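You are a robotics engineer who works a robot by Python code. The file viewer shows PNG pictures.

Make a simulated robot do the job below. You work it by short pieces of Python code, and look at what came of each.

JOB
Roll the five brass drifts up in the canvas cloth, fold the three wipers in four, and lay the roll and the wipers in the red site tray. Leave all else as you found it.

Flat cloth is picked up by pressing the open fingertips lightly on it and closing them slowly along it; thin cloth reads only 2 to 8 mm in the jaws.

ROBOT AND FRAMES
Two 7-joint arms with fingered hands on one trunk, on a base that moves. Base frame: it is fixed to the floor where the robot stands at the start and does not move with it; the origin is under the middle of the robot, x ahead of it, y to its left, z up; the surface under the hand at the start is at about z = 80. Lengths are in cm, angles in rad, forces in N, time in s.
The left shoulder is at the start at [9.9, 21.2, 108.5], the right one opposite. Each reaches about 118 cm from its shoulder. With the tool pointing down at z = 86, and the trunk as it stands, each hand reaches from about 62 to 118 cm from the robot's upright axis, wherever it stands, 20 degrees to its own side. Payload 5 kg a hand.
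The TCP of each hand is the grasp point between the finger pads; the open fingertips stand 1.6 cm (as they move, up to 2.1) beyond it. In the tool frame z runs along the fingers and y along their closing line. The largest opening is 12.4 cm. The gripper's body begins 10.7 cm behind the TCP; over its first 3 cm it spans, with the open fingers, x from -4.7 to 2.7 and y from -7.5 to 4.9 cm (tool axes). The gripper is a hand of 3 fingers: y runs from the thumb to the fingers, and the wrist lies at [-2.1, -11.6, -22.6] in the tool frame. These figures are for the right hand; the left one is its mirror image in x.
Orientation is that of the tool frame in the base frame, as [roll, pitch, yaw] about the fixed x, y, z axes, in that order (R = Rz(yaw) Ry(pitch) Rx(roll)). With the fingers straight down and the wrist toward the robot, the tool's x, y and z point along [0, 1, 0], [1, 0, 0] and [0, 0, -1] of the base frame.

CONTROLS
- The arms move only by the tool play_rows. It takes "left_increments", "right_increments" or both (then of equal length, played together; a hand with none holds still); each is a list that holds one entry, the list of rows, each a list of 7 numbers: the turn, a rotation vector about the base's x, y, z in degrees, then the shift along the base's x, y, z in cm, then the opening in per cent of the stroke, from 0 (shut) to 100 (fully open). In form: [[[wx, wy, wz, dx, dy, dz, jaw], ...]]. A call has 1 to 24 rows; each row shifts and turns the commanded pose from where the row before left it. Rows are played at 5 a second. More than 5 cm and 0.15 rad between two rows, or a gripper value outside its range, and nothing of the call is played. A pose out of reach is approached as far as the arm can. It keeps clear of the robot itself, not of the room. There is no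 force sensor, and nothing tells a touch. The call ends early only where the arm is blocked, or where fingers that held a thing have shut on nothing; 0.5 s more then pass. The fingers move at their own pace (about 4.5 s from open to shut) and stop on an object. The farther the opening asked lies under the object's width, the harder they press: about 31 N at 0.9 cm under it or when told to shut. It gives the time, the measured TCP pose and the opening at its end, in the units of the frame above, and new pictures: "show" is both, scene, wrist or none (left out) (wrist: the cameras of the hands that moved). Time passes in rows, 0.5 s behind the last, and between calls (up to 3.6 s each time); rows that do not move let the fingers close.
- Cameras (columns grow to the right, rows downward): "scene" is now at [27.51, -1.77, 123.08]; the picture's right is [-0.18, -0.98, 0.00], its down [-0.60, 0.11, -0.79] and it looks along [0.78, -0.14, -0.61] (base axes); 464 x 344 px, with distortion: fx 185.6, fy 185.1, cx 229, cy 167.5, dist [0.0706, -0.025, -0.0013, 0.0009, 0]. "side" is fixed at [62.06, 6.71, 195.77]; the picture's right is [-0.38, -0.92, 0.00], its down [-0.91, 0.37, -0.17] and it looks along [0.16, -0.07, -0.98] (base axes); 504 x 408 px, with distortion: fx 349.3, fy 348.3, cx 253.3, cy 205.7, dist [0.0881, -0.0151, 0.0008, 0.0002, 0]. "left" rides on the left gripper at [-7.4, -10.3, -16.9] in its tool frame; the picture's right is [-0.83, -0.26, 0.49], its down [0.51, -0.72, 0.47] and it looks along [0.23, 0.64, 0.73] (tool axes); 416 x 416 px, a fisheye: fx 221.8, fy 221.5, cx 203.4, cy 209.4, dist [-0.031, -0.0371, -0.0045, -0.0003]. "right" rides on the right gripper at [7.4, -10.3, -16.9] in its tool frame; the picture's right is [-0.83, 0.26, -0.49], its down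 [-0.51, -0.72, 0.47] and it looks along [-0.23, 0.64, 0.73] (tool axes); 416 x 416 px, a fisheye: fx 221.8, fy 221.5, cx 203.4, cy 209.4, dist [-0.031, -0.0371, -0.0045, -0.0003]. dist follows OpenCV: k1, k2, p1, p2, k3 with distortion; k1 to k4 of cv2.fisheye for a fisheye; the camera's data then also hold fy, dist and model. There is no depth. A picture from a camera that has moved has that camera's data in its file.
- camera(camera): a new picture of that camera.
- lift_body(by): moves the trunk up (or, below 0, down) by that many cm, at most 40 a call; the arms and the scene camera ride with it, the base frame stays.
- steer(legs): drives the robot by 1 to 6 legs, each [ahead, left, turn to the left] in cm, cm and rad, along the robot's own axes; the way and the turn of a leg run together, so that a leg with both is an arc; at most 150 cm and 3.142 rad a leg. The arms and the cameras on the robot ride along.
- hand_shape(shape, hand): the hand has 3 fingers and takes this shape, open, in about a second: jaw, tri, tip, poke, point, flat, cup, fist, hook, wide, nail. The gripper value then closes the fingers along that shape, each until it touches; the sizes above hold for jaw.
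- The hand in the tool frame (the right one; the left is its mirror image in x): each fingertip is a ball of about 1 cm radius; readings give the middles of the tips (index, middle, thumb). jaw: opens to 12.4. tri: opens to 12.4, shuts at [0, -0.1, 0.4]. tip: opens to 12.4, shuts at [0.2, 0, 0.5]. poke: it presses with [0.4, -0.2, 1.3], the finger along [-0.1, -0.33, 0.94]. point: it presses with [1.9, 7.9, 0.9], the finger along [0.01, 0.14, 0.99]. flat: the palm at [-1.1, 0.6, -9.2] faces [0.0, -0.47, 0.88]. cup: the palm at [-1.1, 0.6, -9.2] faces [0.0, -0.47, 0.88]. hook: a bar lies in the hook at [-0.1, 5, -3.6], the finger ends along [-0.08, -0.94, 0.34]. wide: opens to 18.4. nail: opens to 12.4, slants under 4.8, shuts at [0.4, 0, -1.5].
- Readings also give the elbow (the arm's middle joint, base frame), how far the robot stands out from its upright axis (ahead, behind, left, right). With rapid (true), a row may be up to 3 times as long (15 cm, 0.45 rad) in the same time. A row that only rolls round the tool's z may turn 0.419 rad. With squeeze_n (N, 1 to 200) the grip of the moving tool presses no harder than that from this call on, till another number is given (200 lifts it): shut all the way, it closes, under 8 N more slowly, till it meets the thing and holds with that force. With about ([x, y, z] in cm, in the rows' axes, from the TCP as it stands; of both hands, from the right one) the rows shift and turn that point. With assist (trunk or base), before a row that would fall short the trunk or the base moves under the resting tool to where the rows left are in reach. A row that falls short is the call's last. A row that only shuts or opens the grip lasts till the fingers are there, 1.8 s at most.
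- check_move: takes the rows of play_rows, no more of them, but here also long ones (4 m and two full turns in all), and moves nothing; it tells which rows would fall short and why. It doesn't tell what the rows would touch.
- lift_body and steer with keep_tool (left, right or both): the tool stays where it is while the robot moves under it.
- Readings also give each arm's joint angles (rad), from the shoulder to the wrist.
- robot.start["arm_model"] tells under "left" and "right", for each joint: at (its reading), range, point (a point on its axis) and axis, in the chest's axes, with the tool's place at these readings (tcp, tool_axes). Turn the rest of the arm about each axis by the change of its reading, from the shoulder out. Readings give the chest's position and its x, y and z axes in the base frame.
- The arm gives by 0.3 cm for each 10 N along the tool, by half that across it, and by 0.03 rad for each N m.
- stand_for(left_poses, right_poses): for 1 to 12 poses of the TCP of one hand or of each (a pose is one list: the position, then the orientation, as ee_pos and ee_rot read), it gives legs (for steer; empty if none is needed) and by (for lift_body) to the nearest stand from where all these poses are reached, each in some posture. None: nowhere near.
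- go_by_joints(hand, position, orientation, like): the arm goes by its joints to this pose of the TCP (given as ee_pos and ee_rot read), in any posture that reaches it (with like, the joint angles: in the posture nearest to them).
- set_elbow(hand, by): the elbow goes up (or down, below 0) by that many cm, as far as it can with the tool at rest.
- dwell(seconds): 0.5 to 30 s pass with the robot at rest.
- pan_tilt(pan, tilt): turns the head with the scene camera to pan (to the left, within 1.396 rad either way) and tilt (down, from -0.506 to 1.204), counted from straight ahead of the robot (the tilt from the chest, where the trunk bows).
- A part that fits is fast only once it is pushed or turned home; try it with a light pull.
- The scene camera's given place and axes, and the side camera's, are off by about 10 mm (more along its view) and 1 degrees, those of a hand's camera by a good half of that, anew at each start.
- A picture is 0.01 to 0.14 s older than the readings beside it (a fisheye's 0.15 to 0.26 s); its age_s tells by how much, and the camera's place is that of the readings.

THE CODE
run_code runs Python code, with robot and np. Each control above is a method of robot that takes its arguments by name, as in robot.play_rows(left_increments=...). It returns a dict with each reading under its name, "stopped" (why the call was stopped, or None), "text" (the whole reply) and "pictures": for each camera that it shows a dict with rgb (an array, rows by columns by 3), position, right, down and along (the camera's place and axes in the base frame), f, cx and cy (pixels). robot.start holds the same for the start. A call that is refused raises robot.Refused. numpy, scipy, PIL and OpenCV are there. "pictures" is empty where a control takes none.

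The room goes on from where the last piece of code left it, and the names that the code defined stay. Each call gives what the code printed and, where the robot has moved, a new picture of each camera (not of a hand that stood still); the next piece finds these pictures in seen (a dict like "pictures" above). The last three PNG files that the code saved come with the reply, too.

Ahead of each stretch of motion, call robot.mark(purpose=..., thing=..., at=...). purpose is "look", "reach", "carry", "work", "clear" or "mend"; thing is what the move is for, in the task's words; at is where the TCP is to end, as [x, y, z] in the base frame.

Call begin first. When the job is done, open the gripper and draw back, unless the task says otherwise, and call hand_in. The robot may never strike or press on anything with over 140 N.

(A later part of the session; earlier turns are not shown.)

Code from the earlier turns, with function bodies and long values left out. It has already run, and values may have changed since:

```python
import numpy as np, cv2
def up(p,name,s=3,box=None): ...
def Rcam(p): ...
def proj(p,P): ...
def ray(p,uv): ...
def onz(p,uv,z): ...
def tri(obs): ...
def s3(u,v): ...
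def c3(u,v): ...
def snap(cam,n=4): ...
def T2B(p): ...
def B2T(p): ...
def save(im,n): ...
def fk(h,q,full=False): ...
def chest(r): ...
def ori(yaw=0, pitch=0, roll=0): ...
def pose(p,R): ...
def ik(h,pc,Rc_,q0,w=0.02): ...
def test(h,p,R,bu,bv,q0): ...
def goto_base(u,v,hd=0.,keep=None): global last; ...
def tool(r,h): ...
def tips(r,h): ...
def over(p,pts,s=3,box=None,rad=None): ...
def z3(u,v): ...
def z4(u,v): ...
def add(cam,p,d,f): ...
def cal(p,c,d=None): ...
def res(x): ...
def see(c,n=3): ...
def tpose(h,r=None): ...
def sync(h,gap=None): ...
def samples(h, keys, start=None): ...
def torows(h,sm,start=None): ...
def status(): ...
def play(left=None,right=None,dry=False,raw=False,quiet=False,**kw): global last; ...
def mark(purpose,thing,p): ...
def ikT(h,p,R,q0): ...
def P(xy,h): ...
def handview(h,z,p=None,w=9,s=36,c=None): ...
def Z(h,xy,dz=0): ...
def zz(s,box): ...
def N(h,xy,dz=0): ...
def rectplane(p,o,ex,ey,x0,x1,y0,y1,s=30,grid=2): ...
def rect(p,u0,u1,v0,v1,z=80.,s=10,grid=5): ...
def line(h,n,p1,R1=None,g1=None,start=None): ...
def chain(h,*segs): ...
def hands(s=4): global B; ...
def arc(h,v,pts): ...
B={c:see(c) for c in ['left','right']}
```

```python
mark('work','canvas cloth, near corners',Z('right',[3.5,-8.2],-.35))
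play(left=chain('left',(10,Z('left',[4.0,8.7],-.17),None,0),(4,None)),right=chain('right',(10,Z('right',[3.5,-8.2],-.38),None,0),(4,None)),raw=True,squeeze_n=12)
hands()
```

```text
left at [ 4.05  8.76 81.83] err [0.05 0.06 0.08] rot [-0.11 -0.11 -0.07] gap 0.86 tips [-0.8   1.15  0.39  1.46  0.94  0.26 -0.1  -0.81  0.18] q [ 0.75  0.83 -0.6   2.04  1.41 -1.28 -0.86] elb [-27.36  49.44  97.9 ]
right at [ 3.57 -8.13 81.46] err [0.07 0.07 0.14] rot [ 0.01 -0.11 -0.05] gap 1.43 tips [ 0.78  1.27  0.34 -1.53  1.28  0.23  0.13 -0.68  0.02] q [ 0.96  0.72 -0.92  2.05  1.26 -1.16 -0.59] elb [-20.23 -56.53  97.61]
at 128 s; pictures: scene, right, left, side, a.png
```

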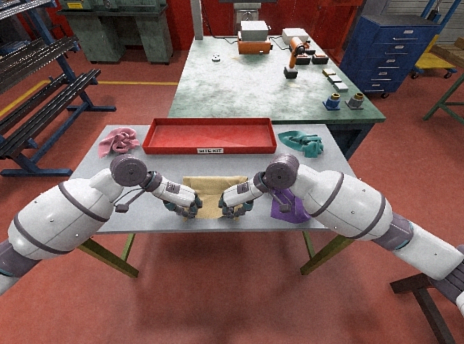

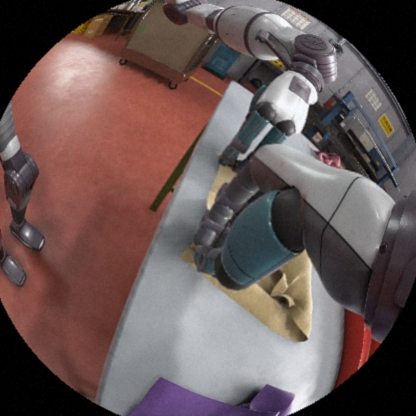

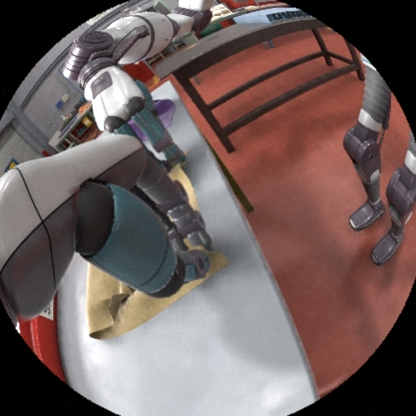

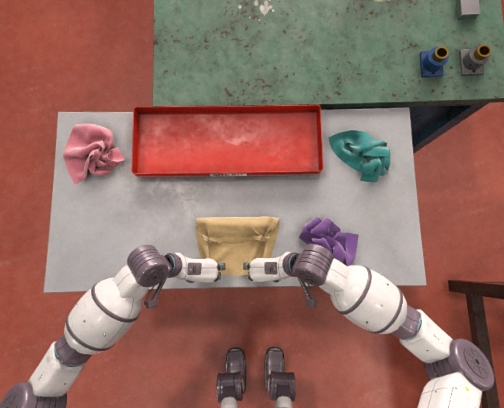

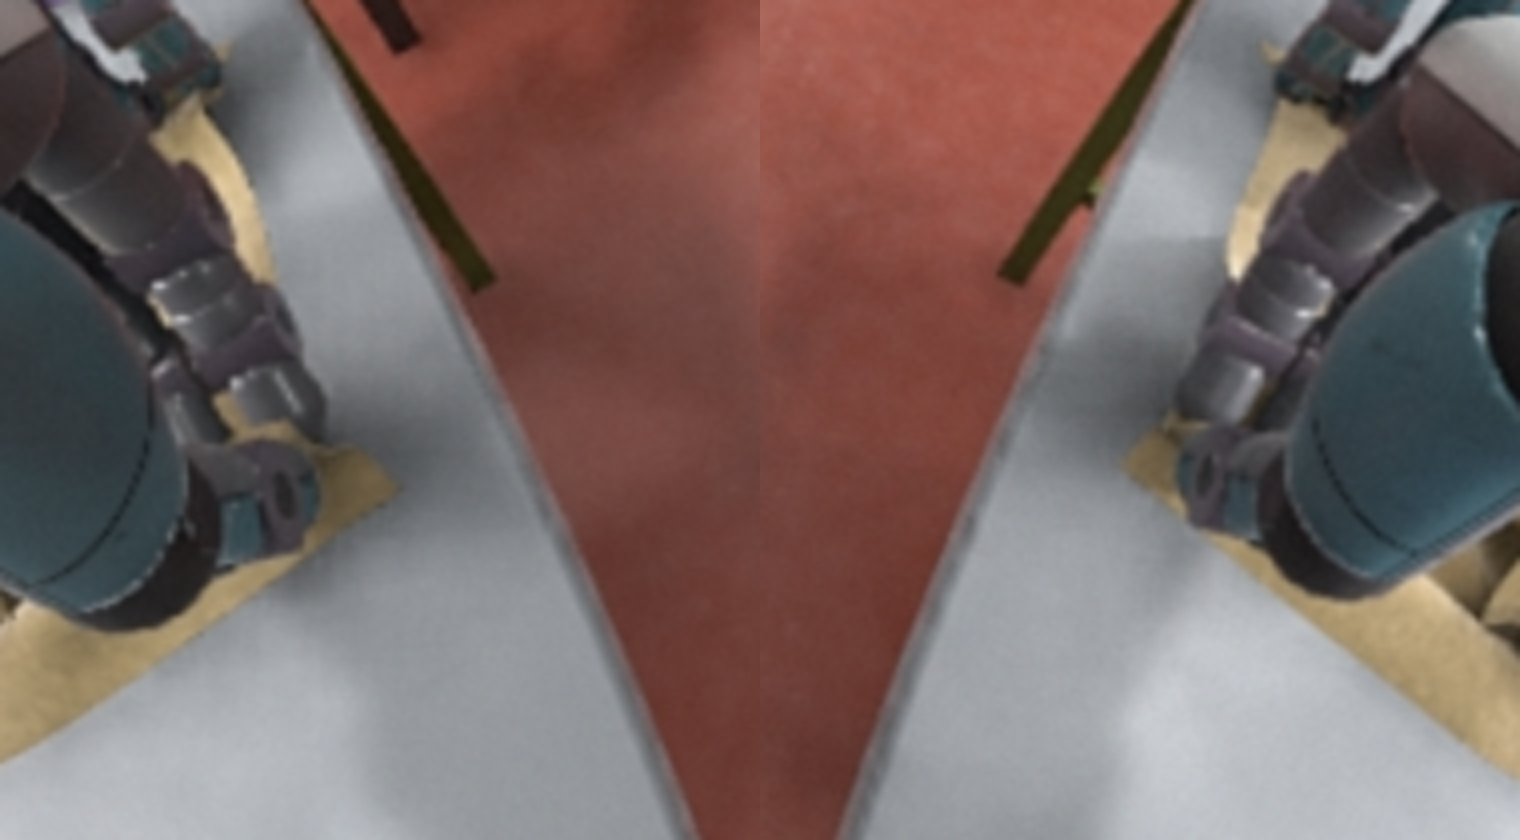

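```python
mark('work','canvas cloth: wind it over the drifts',Z('right',[26,-8.2],1.0))
play(left=arc('left',8.7,[(4,6.5,5.2),(3,11,8.6),(3,16.5,9.6),(3,21.5,7.6),(4,25.3,4.0),(4,26.3,1.3)]),right=arc('right',-8.2,[(4,6.1,5.2),(3,10.8,8.6),(3,16.4,9.6),(3,21.4,7.5),(4,25.2,3.8),(4,26.2,1.1)]))
hands()
save(rect(see('side'),-2,36,-20,20,z=81,s=22,grid=2),'b.png')
save(over(see('scene',5),[],8,(150,130,280,230)),'c.png')
```

```text
left at [26.36  8.7  83.23] err [ 0.06 -0.    0.01] rot [-0.11 -0.11 -0.07] gap 0.37 tips [-0.82  1.17  0.55  1.48  0.71  0.29  0.06 -0.74  0.16] q [ 1.14  0.56 -0.67  1.42  1.44 -1.44 -1.1 ] elb [-11.58  38.75  99.3 ]
right at [26.24 -8.11 82.93] err [0.04 0.09 0.13] rot [-0.22 -0.11 -0.05] gap 1.28 tips [ 0.77  1.15  0.23 -1.46  1.17  0.24  0.13 -0.68  0.02] q [ 1.24  0.47 -0.89  1.43  1.43 -1.27 -0.92] elb [ -7.92 -46.25 100.61]
at 132 s; pictures: scene, right, left, side, a.png, b.png, c.png
```

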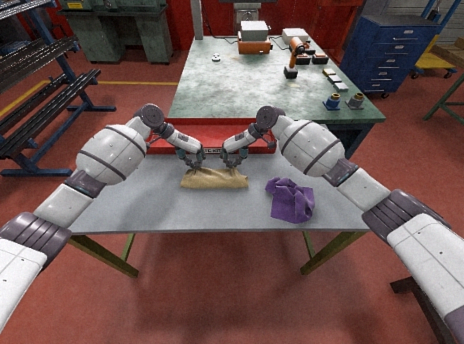

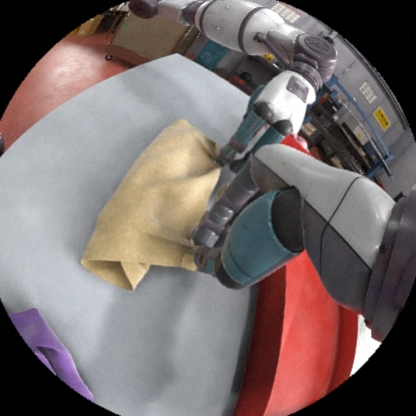

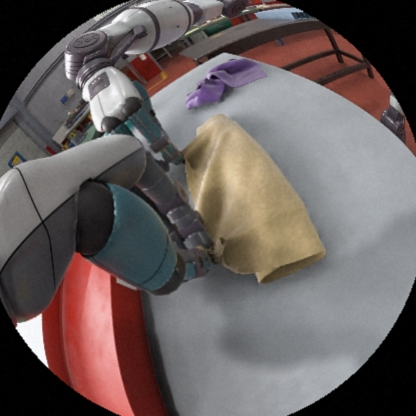

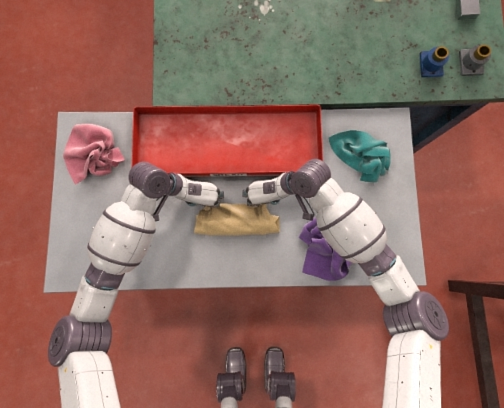

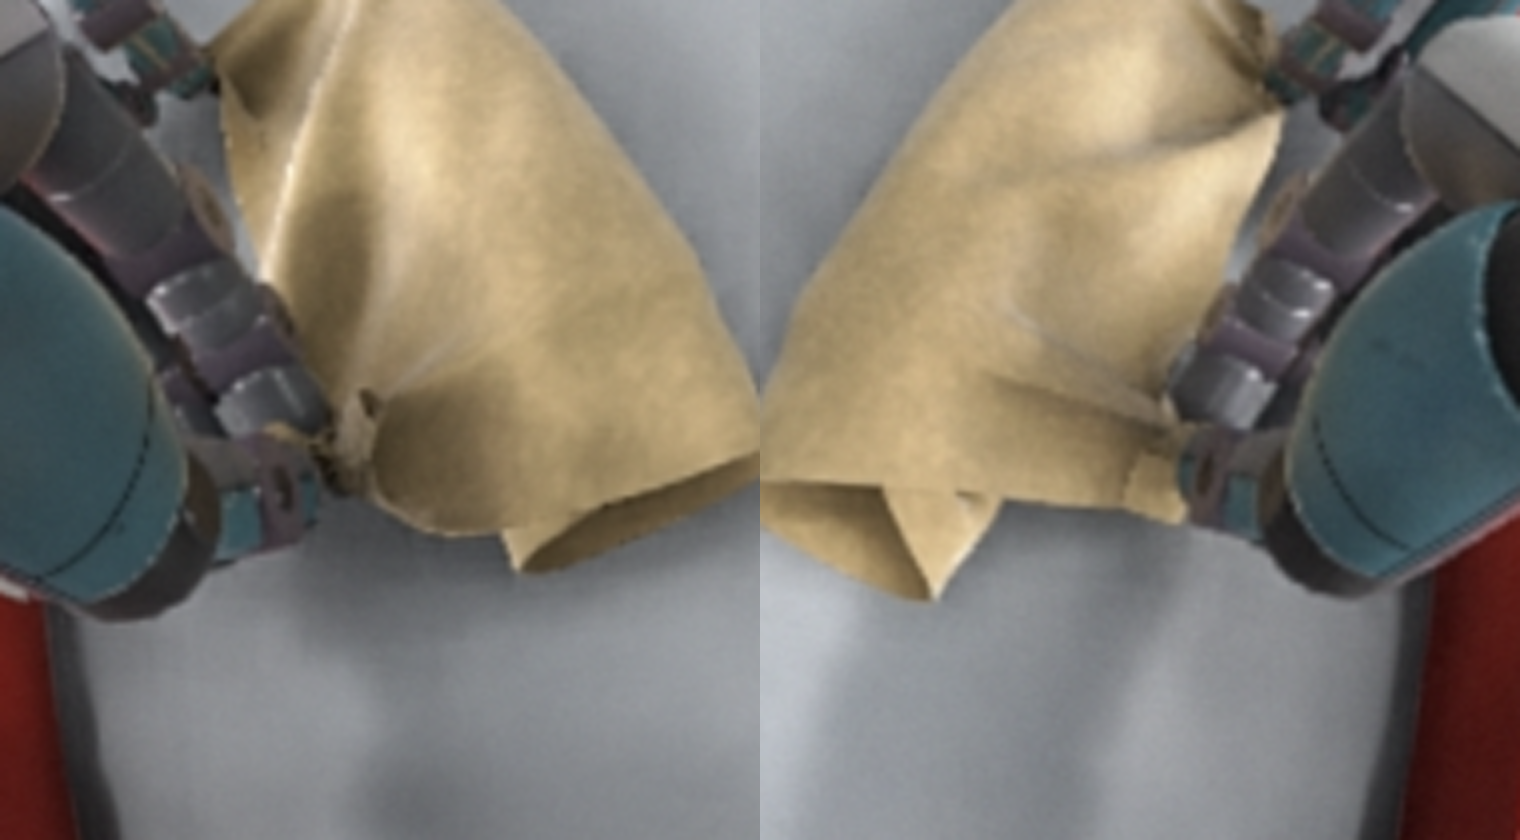

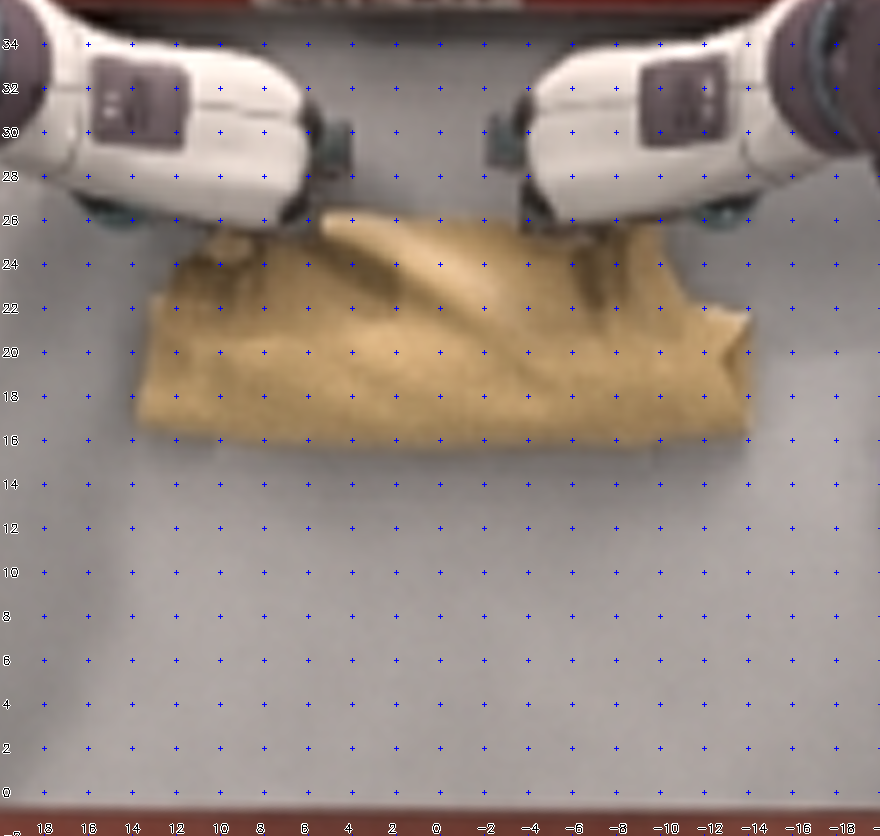

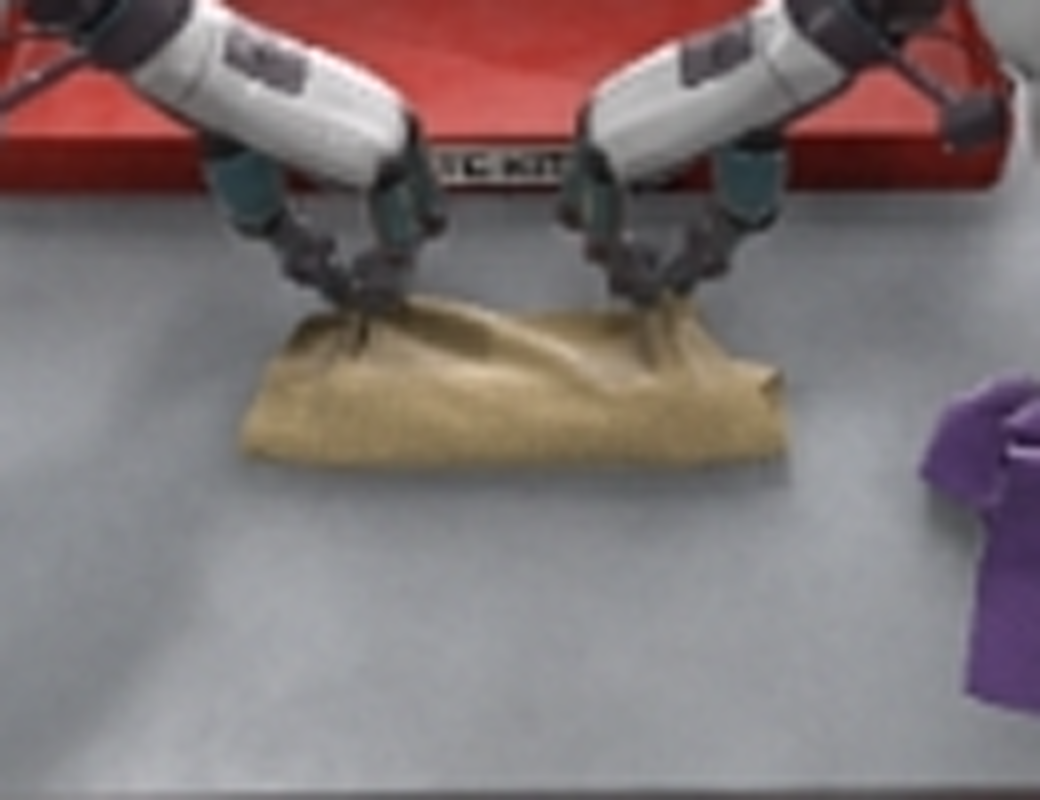

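```python
mark('clear','canvas cloth',Z('right',[25,-11],6))
play(left=chain('left',(3,Z('left',[26.2,9.4],.5)),(8,Z('left',[26.2,11.0],.4),None,3.6)),right=chain('right',(3,Z('right',[26.1,-8.9],.3)),(8,Z('right',[26.1,-10.5],.2),None,3.6)),raw=True,quiet=True)
mark('reach','the roll',Z('right',[19,-7.3],0))
kl=[(4,Z('left',[25.5,11.5],5),ori(-85,2.5)),(13,Z('left',[19,9.5],6),ori(-1,0,-9),9)]
kr=[(4,Z('right',[25.5,-11.2],5),ori(83,3)),(13,Z('right',[19,-9.2],6),ori(-1,0,9),9)]
play(left=kl,right=kr,dry=True)
play(left=kl,right=kr)
B={c:see(c) for c in ['left','right']}
save(np.hstack([rect(B[h],8,34,-18,18,z=81,s=18,grid=2) for h in ['left','right']]),'a.png')
save(rect(see('side'),-2,36,-20,20,z=81,s=22,grid=2),'b.png')
```

```text
left 17 rows, max step 1.6 0.113
right 17 rows, max step 1.67 0.113
every row is in reach
left fingertips at the last pose, as now bent (base frame): [[81.8, 14.1, 87.6], [82.8, 16.4, 87.2], [77.1, 17.1, 87.6]]
right fingertips at the last pose, as now bent (base frame): [[75.9, -1.6, 87.5], [75.0, -3.8, 87.1], [70.3, -0.3, 87.5]]
left at [19.    9.54 87.95] err [0.   0.04 0.03] rot [ 0.01  0.09 -0.07] gap 9.04 tips [-0.82  5.4   0.47  1.6   5.49  0.46  0.07 -5.6   0.46] q [ 0.79  0.61 -0.48  2.08  0.48 -1.45  0.73] elb [-23.8   41.38  92.32]
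right at [19.12 -9.17 87.89] err [0.12 0.03 0.19] rot [ 0.28 -0.1  -0.07] gap 8.82 tips [ 0.76  5.26  0.54 -1.51  5.42  0.5   0.06 -5.6   0.3 ] q [ 0.95  0.49 -0.76  2.04  0.35 -1.52  0.97] elb [-17.1  -47.5   92.88]
at 139 s; pictures: scene, right, left, side, a.png, b.png
```

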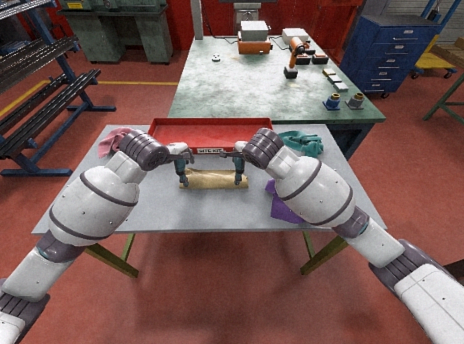

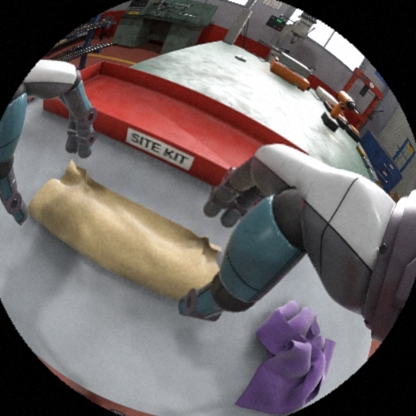

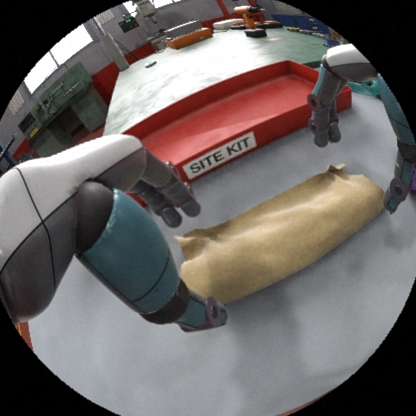

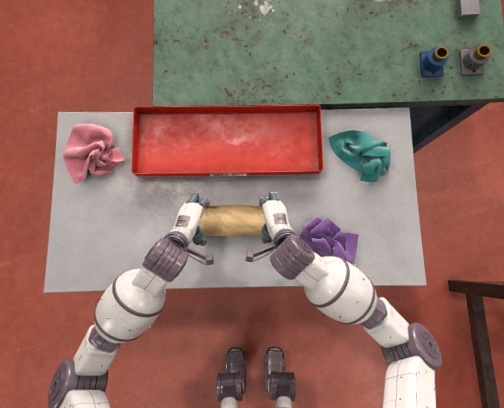

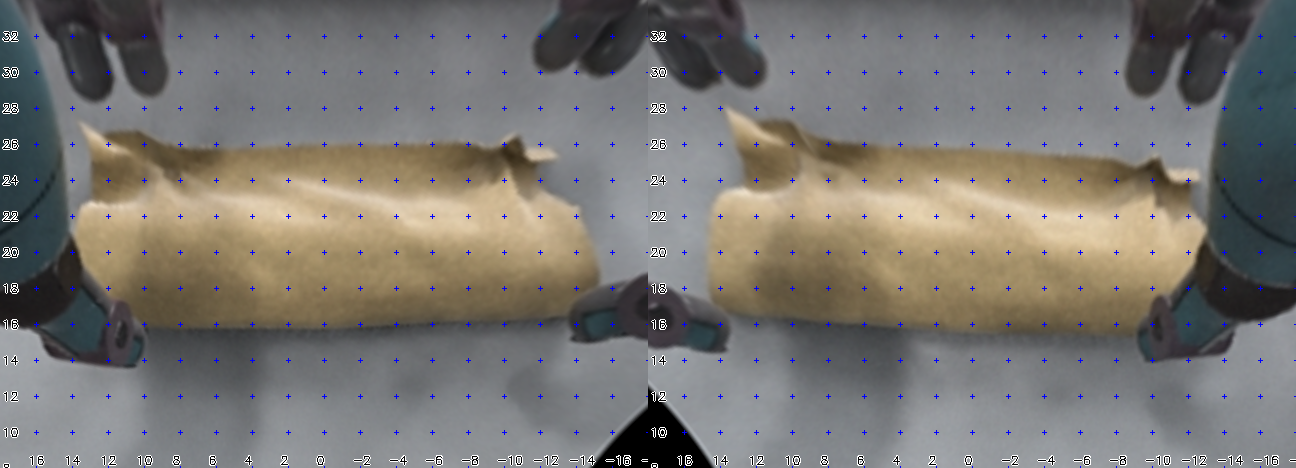

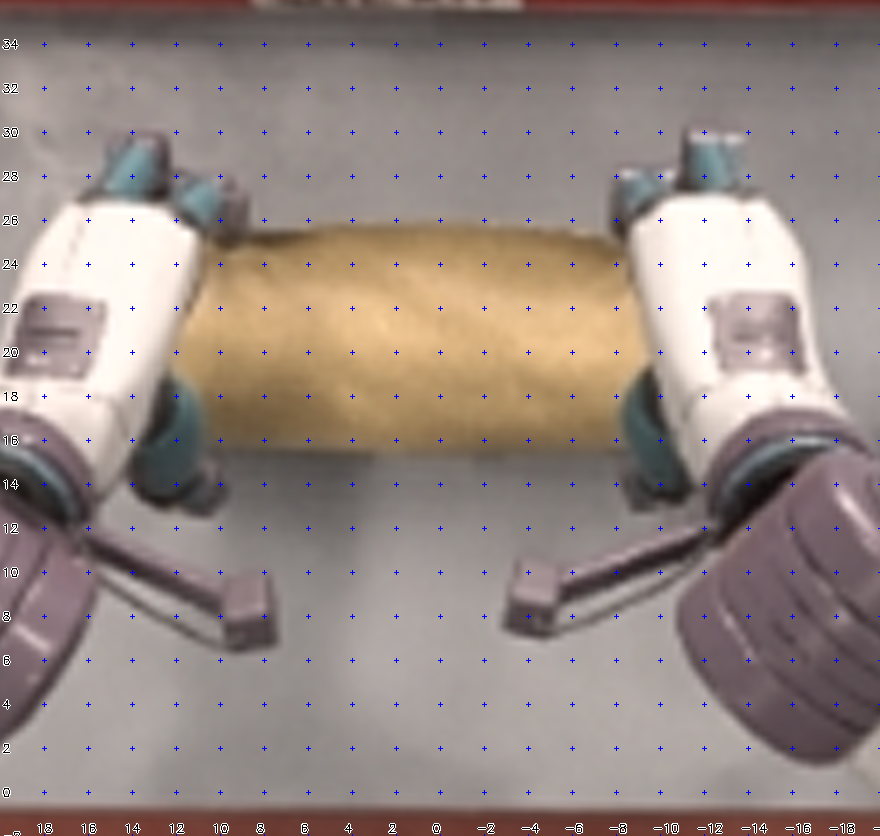

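```python
kl=[(4,Z('left',[19,7.2],3),ori(-1,2,-9),7.8),(5,Z('left',[19,7.0],.2))]
kr=[(4,Z('right',[18.8,-7.0],3),ori(-1,2,9),7.8),(5,Z('right',[18.8,-6.8],0))]
play(left=kl,right=kr,dry=True)
play(left=kl,right=kr)
mark('work','the roll: squeeze it together',Z('right',[18.8,-6.8],0))
play(left=chain('left',(12,None,None,3),(3,None,None,0),(3,None)),right=chain('right',(12,None,None,3),(3,None,None,0),(3,None)),raw=True,squeeze_n=25)
B={c:see(c) for c in ['left','right']}
save(np.hstack([over(B['left'],[],3,(130,100,416,350)),over(B['right'],[],3,(0,100,286,350))]),'a.png')
```

```text
left 9 rows, max step 1.26 0.009
right 9 rows, max step 1.24 0.009
every row is in reach
left fingertips at the last pose, as now bent (base frame): [[83.4, 10.8, 82.0], [84.5, 13.1, 81.6], [73.6, 15.8, 81.6]]
right fingertips at the last pose, as now bent (base frame): [[79.0, -0.3, 81.7], [78.1, -2.5, 81.3], [68.5, 3.1, 81.3]]
left at [19.01  7.07 82.15] err [0.01 0.07 0.03] rot [ 0.12 -0.04 -0.17] gap 7.81 tips [-0.96  4.79  0.51  1.45  4.75  0.49 -0.02 -5.02  0.39] q [ 0.72  0.56 -0.53  2.03  0.36 -1.33  0.75] elb [-25.9   39.37  90.11]
right at [18.92 -6.76 81.89] err [0.12 0.04 0.19] rot [ 0.11 -0.15  0.26] gap 7.72 tips [ 0.7   4.99  0.49 -1.63  4.88  0.5   0.01 -5.06  0.25] q [ 0.89  0.46 -0.83  1.98  0.23 -1.41  1.  ] elb [-19.21 -46.16  90.8 ]
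left at [19.03  7.05 82.55] err [0.03 0.05 0.43] rot [ 0.   -0.21 -0.2 ] gap 4.71 tips [-0.9   3.18  0.49  1.53  3.34  0.5  -0.11 -3.21  0.29] q [ 0.72  0.56 -0.53  2.04  0.36 -1.34  0.75] elb [-25.81  39.42  90.1 ]
right at [18.91 -6.77 82.24] err [0.11 0.03 0.54] rot [ 0.16 -0.32  0.35] gap 4.6 tips [ 0.94  3.25  0.45 -1.59  3.47  0.53 -0.02 -3.42  0.44] q [ 0.9   0.46 -0.83  1.98  0.23 -1.41  1.  ] elb [-19.12 -46.12  90.89]
at 147 s; pictures: scene, right, left, side, a.png
```

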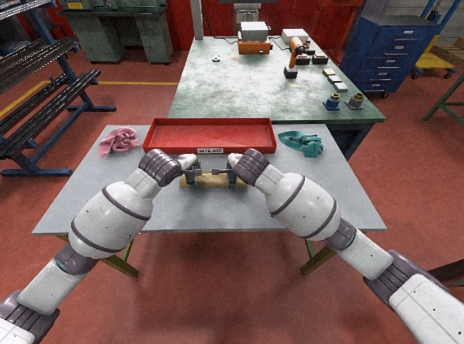

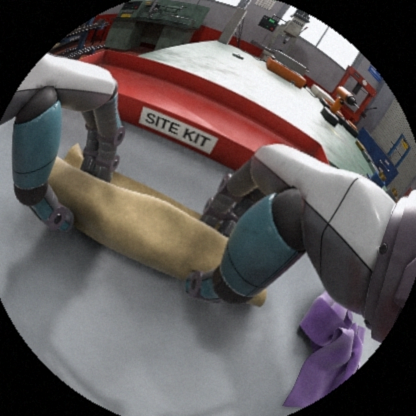

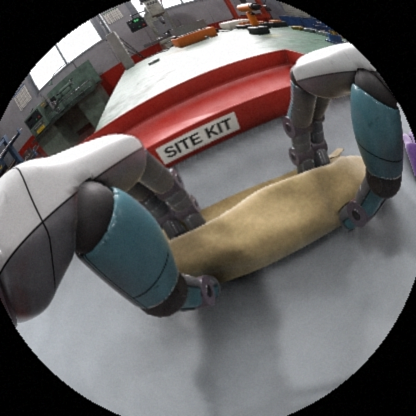

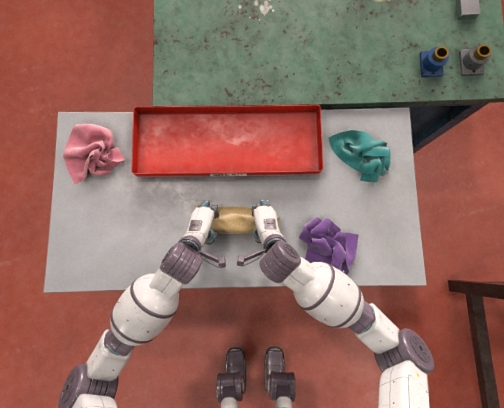

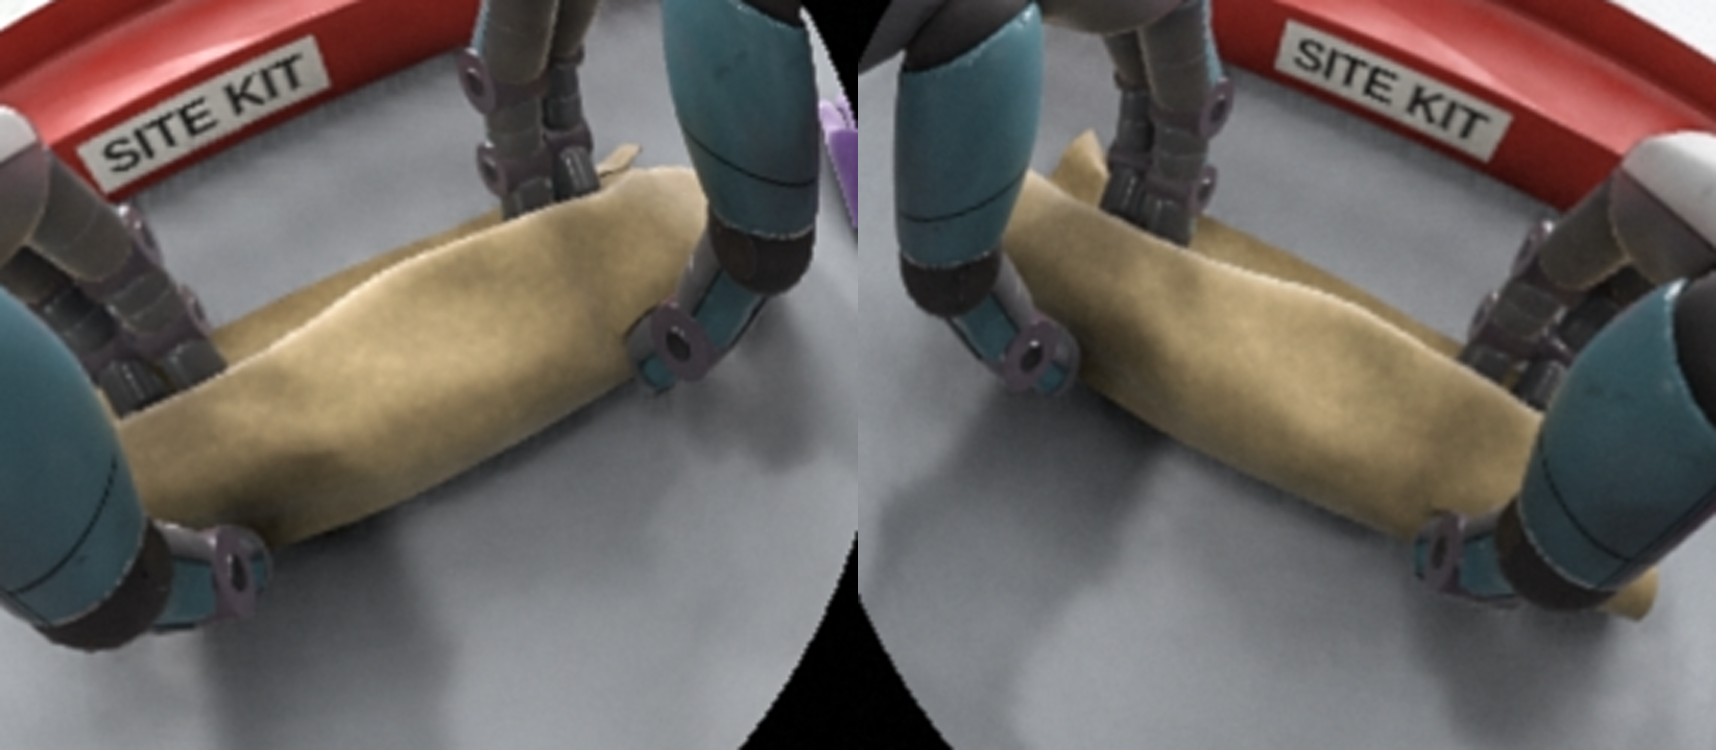

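```python
mark('work','the roll: turn it onto its loose end',Z('right',[24,-6.8],1.5))
play(left=[(7,Z('left',[19,7.0],2.6))],right=[(7,Z('right',[18.8,-6.8],2.4))])
def both(s=3):
    global B
    B={c:see(c) for c in ['left','right']}
    save(np.hstack([over(B['left'],[],s,(130,90,416,370)),over(B['right'],[],s,(0,90,286,370))]),'a.png')
both()
```

```text
STOPPED stopped in row 7 (left hand): the held thing left the tool; the commanded pose is now the measured one
time: 148.5
left_ee_pos: [78.81, 13.76, 84.58]
left_ee_rot: [3.106, 0.155, 1.178]
left_finger_gap: 2.27
left_shape: jaw
left_fingertips: [[-0.91, 1.74, 0.4], [1.43, 2.13, 0.37], [-0.13, -1.26, 0.07]]
left_joint angles: [0.742, 0.565, -0.52, 2.061, 0.379, -1.384, 0.747]
left_elbow: [49.59, 59.99, 90.49]
right_ee_pos: [73.72, 0.96, 84.26]
right_ee_rot: [3.105, -0.159, 1.186]
right_finger_gap: 2.38
right_shape: jaw
right_fingertips: [[0.85, 1.44, 0.14], [-1.63, 1.99, 0.25], [0.11, -0.98, -0.02]]
right_joint angles: [0.915, 0.459, -0.812, 2.007, 0.248, -1.457, 0.991]
right_elbow: [24.8, -22.0, 91.32]
left joints allow a turn about the tool's z of: [4.014, -0.873]
right joints allow a turn about the tool's z of: [0.873, -4.189]
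trunk travel left (down, up): [-47.5, 8.9]
robot x, y, heading: [11.48, 26.34, -0.38]
stands out: [74.0, 26.0, 54.0, 49.0]
chest position: [15.62, 24.65, 129.2]
chest axes: [[0.8561, -0.3386, -0.3904], [0.3677, 0.9299, 0.0], [0.363, -0.1436, 0.9207]]
head pan, tilt: [0.002, 0.848]
stopped in row 7 (left hand): the held thing left the tool; the commanded pose is now the measured one
left at [19.04  7.07 84.58] err [0.04 0.07 0.06] rot [ 0.12 -0.04 -0.17] gap 2.27 tips [-0.91  1.74  0.4   1.43  2.13  0.37 -0.13 -1.26  0.07] q [ 0.74  0.56 -0.52  2.06  0.38 -1.38  0.75] elb [-24.99  39.5   90.49]
right at [18.96 -6.7  84.26] err [0.16 0.1  0.16] rot [ 0.11 -0.1   0.27] gap 2.38 tips [ 0.85  1.44  0.14 -1.63  1.99  0.25  0.11 -0.98 -0.02] q [ 0.92  0.46 -0.81  2.01  0.25 -1.46  0.99] elb [-18.26 -45.89  91.32]
Traceback (most recent call last):
  File "code49", line 3, in <module>
    play(left=[(7,Z('left',[19,7.0],2.6))],right=[(7,Z('right',[18.8,-6.8],2.4))])
    ~~~~^^^^^^^^^^^^^^^^^^^^^^^^^^^^^^^^^^^^^^^^^^^^^^^^^^^^^^^^^^^^^^^^^^^^^^^^^^
  File "code10", line 57, in play
    raise RuntimeError('stopped')
RuntimeError: stopped
at 149 s; pictures: scene, right, left, side
```

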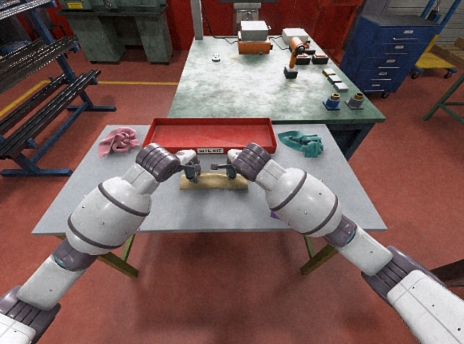

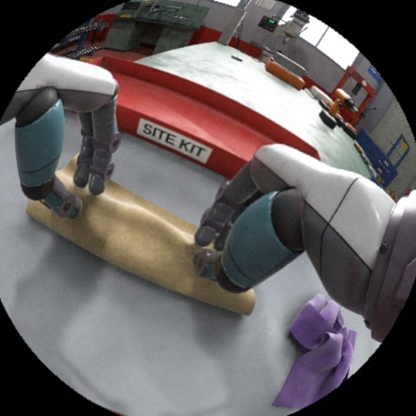

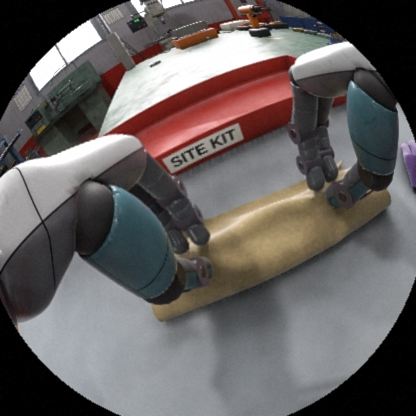

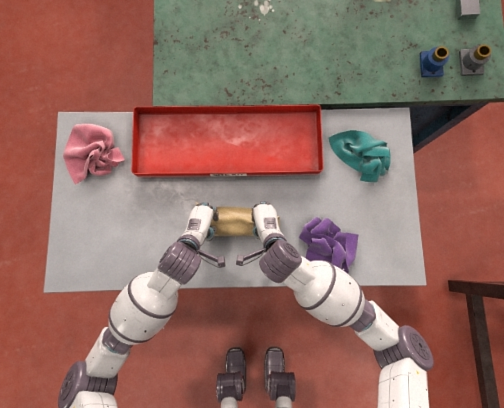

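```python
def both(s=3):
    global B
    B={c:see(c) for c in ['left','right']}
    save(np.hstack([over(B['left'],[],s,(130,90,416,370)),over(B['right'],[],s,(0,90,286,370))]),'a.png')
both()
save(rect(see('side'),6,36,-20,20,z=81,s=25,grid=2),'b.png')
r=robot.camera(camera='scene');print(r['text'])
```

```text
taken
at 151 s; pictures: a.png, b.png
```

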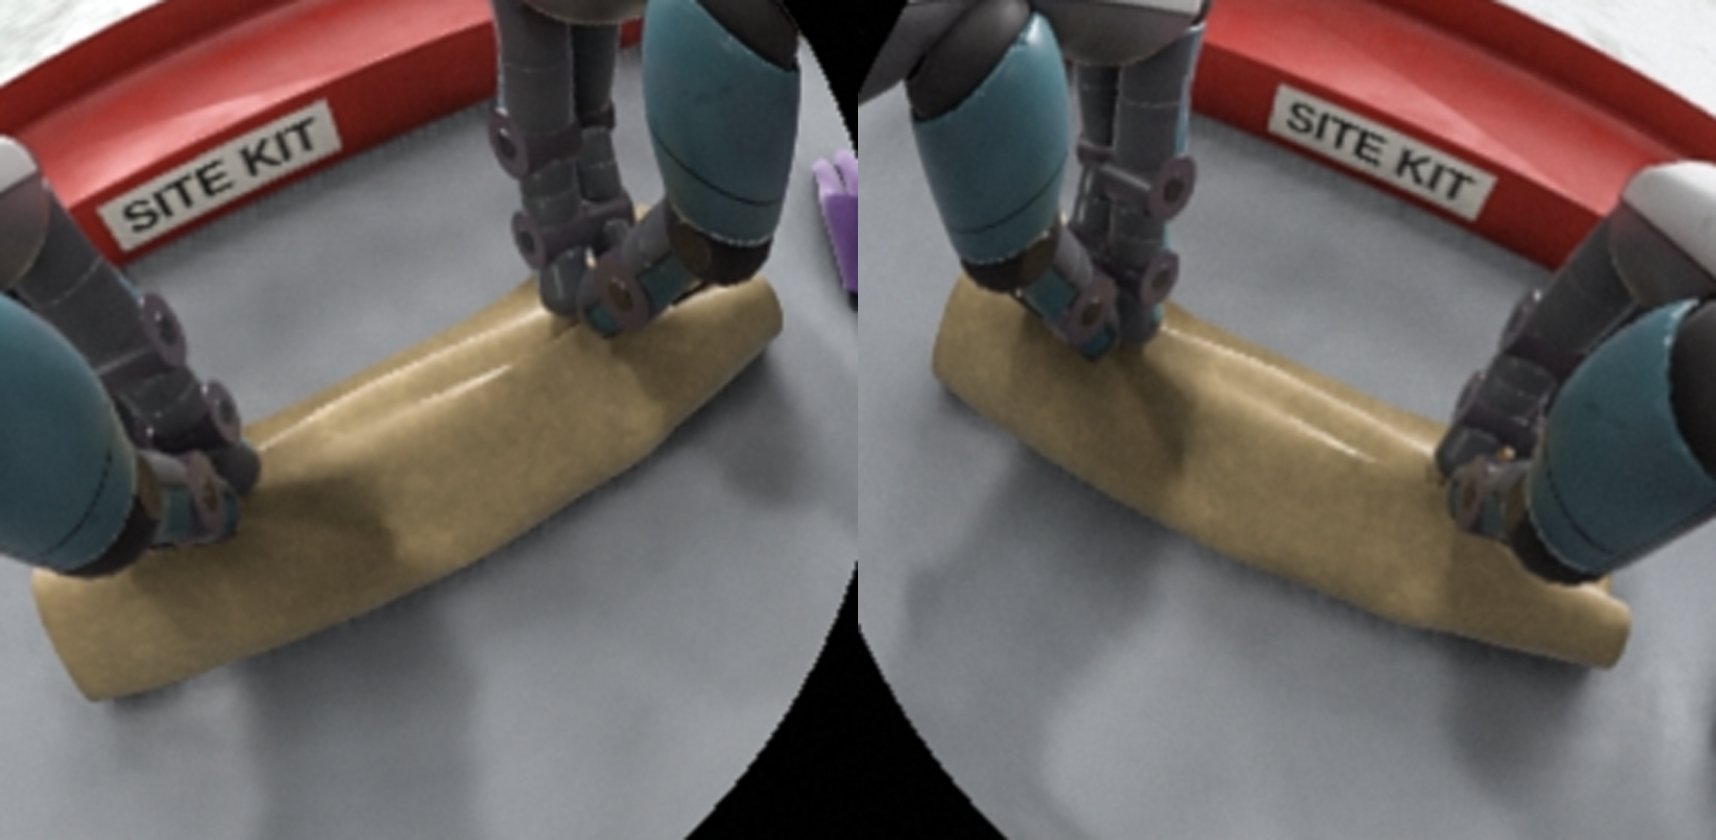

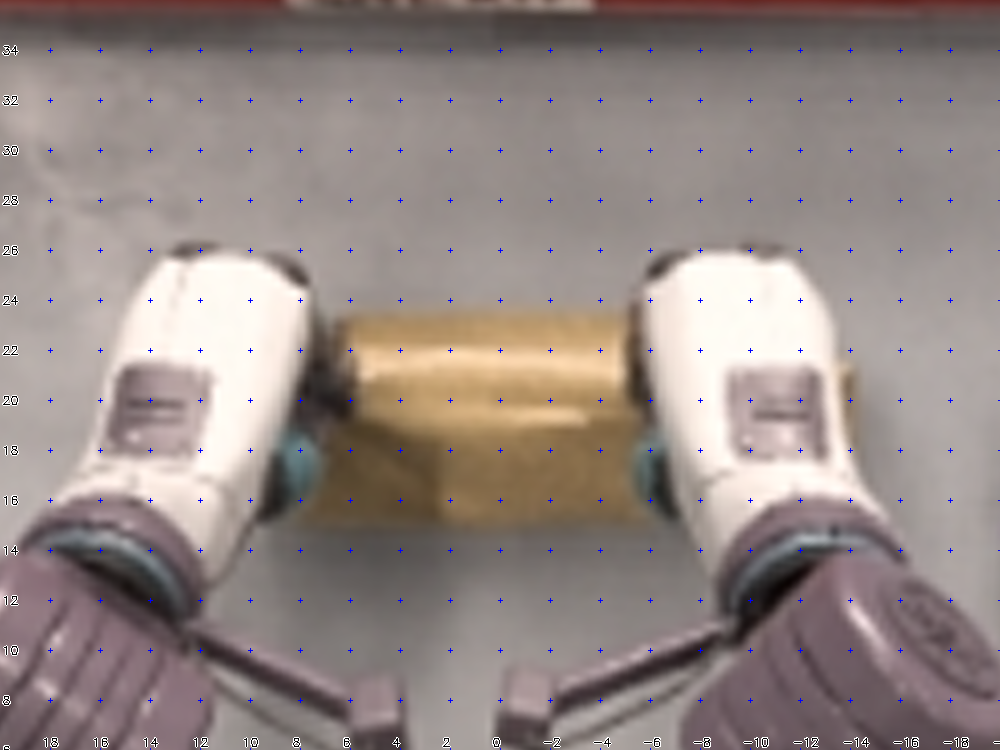

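```python
last=robot.dwell(seconds=.5);status()
L=see('left',6);R_=see('right',6)
save(np.hstack([rectplane(L,[0,-7,80],[1,0,0],[0,0,1],10,28,-3,9,s=40,grid=1),rectplane(R_,[0,7,80],[1,0,0],[0,0,1],10,28,-3,9,s=40,grid=1)]),'a.png')
```

```text
left at [19.02  7.04 84.63] err [-0.02 -0.03  0.05] rot [0. 0. 0.] gap 0.0 tips [-1.01  0.61  0.6   1.52 -0.05  0.27  0.06 -0.49  0.37] q [ 0.74  0.56 -0.52  2.06  0.38 -1.39  0.75] elb [-24.99  39.5   90.49]
right at [18.95 -6.71 84.29] err [-0.01 -0.    0.03] rot [0. 0. 0.] gap 0.11 tips [ 0.7   0.9   0.37 -1.62  0.53  0.17 -0.16 -0.35 -0.07] q [ 0.92  0.46 -0.81  2.01  0.25 -1.46  0.99] elb [-18.26 -45.89  91.32]
at 151 s; pictures: scene, right, left, side, a.png
```

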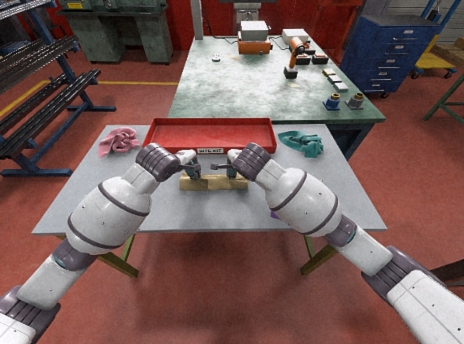

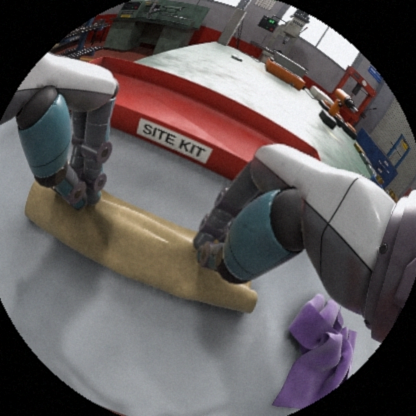

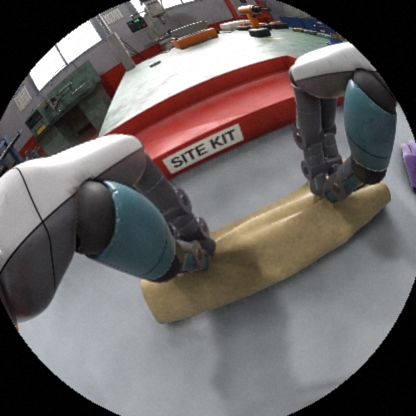

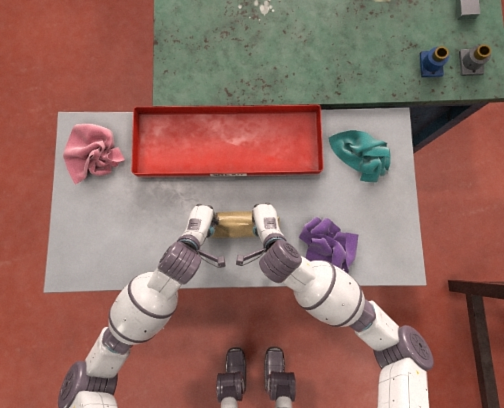

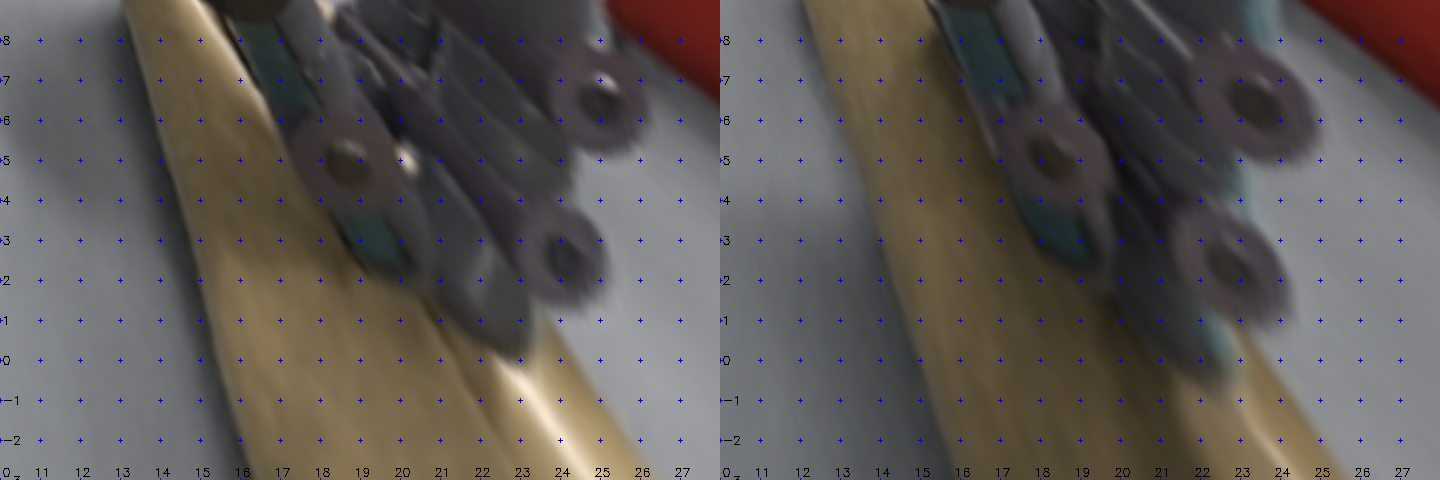

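```python
mark('mend','the roll, by its cloth ends',Z('right',[19,-11.8],0))
kl=[(4,Z('left',[19,7.2],3.0),None,8.8),(12,Z('left',[19,11.9],4.5),ori(-1,1,0))]
kr=[(4,Z('right',[18.9,-7.0],3.0),None,8.8),(12,Z('right',[18.8,-11.7],4.5),ori(-1,1,0))]
play(left=kl,right=kr)
B={c:see(c) for c in ['left','right']}
save(np.hstack([rect(B[h],8,32,-18,18,z=80.8,s=22,grid=2) for h in ['left','right']]),'a.png')
save(rect(see('side'),6,36,-20,20,z=81,s=25,grid=2),'b.png')
save(over(see('scene',5),[],10,(160,140,270,210)),'c.png')
```

```text
left at [19.   11.91 86.43] err [-0.    0.01  0.01] rot [-0.   -0.01  0.06] gap 8.71 tips [-0.88  5.46  0.54  1.56  5.42  0.53 -0.01 -5.55  0.29] q [ 0.79  0.62 -0.53  2.08  0.36 -1.5   0.69] elb [-23.73  41.82  92.71]
right at [ 18.83 -11.72  86.26] err [ 0.03 -0.02  0.06] rot [-0.   -0.18  0.11] gap 8.89 tips [ 0.77  5.36  0.44 -1.63  5.41  0.47 -0.05 -5.54  0.39] q [ 0.97  0.51 -0.82  2.04  0.26 -1.59  0.92] elb [-16.94 -47.95  93.41]
at 156 s; pictures: scene, right, left, side, a.png, b.png, c.png
```

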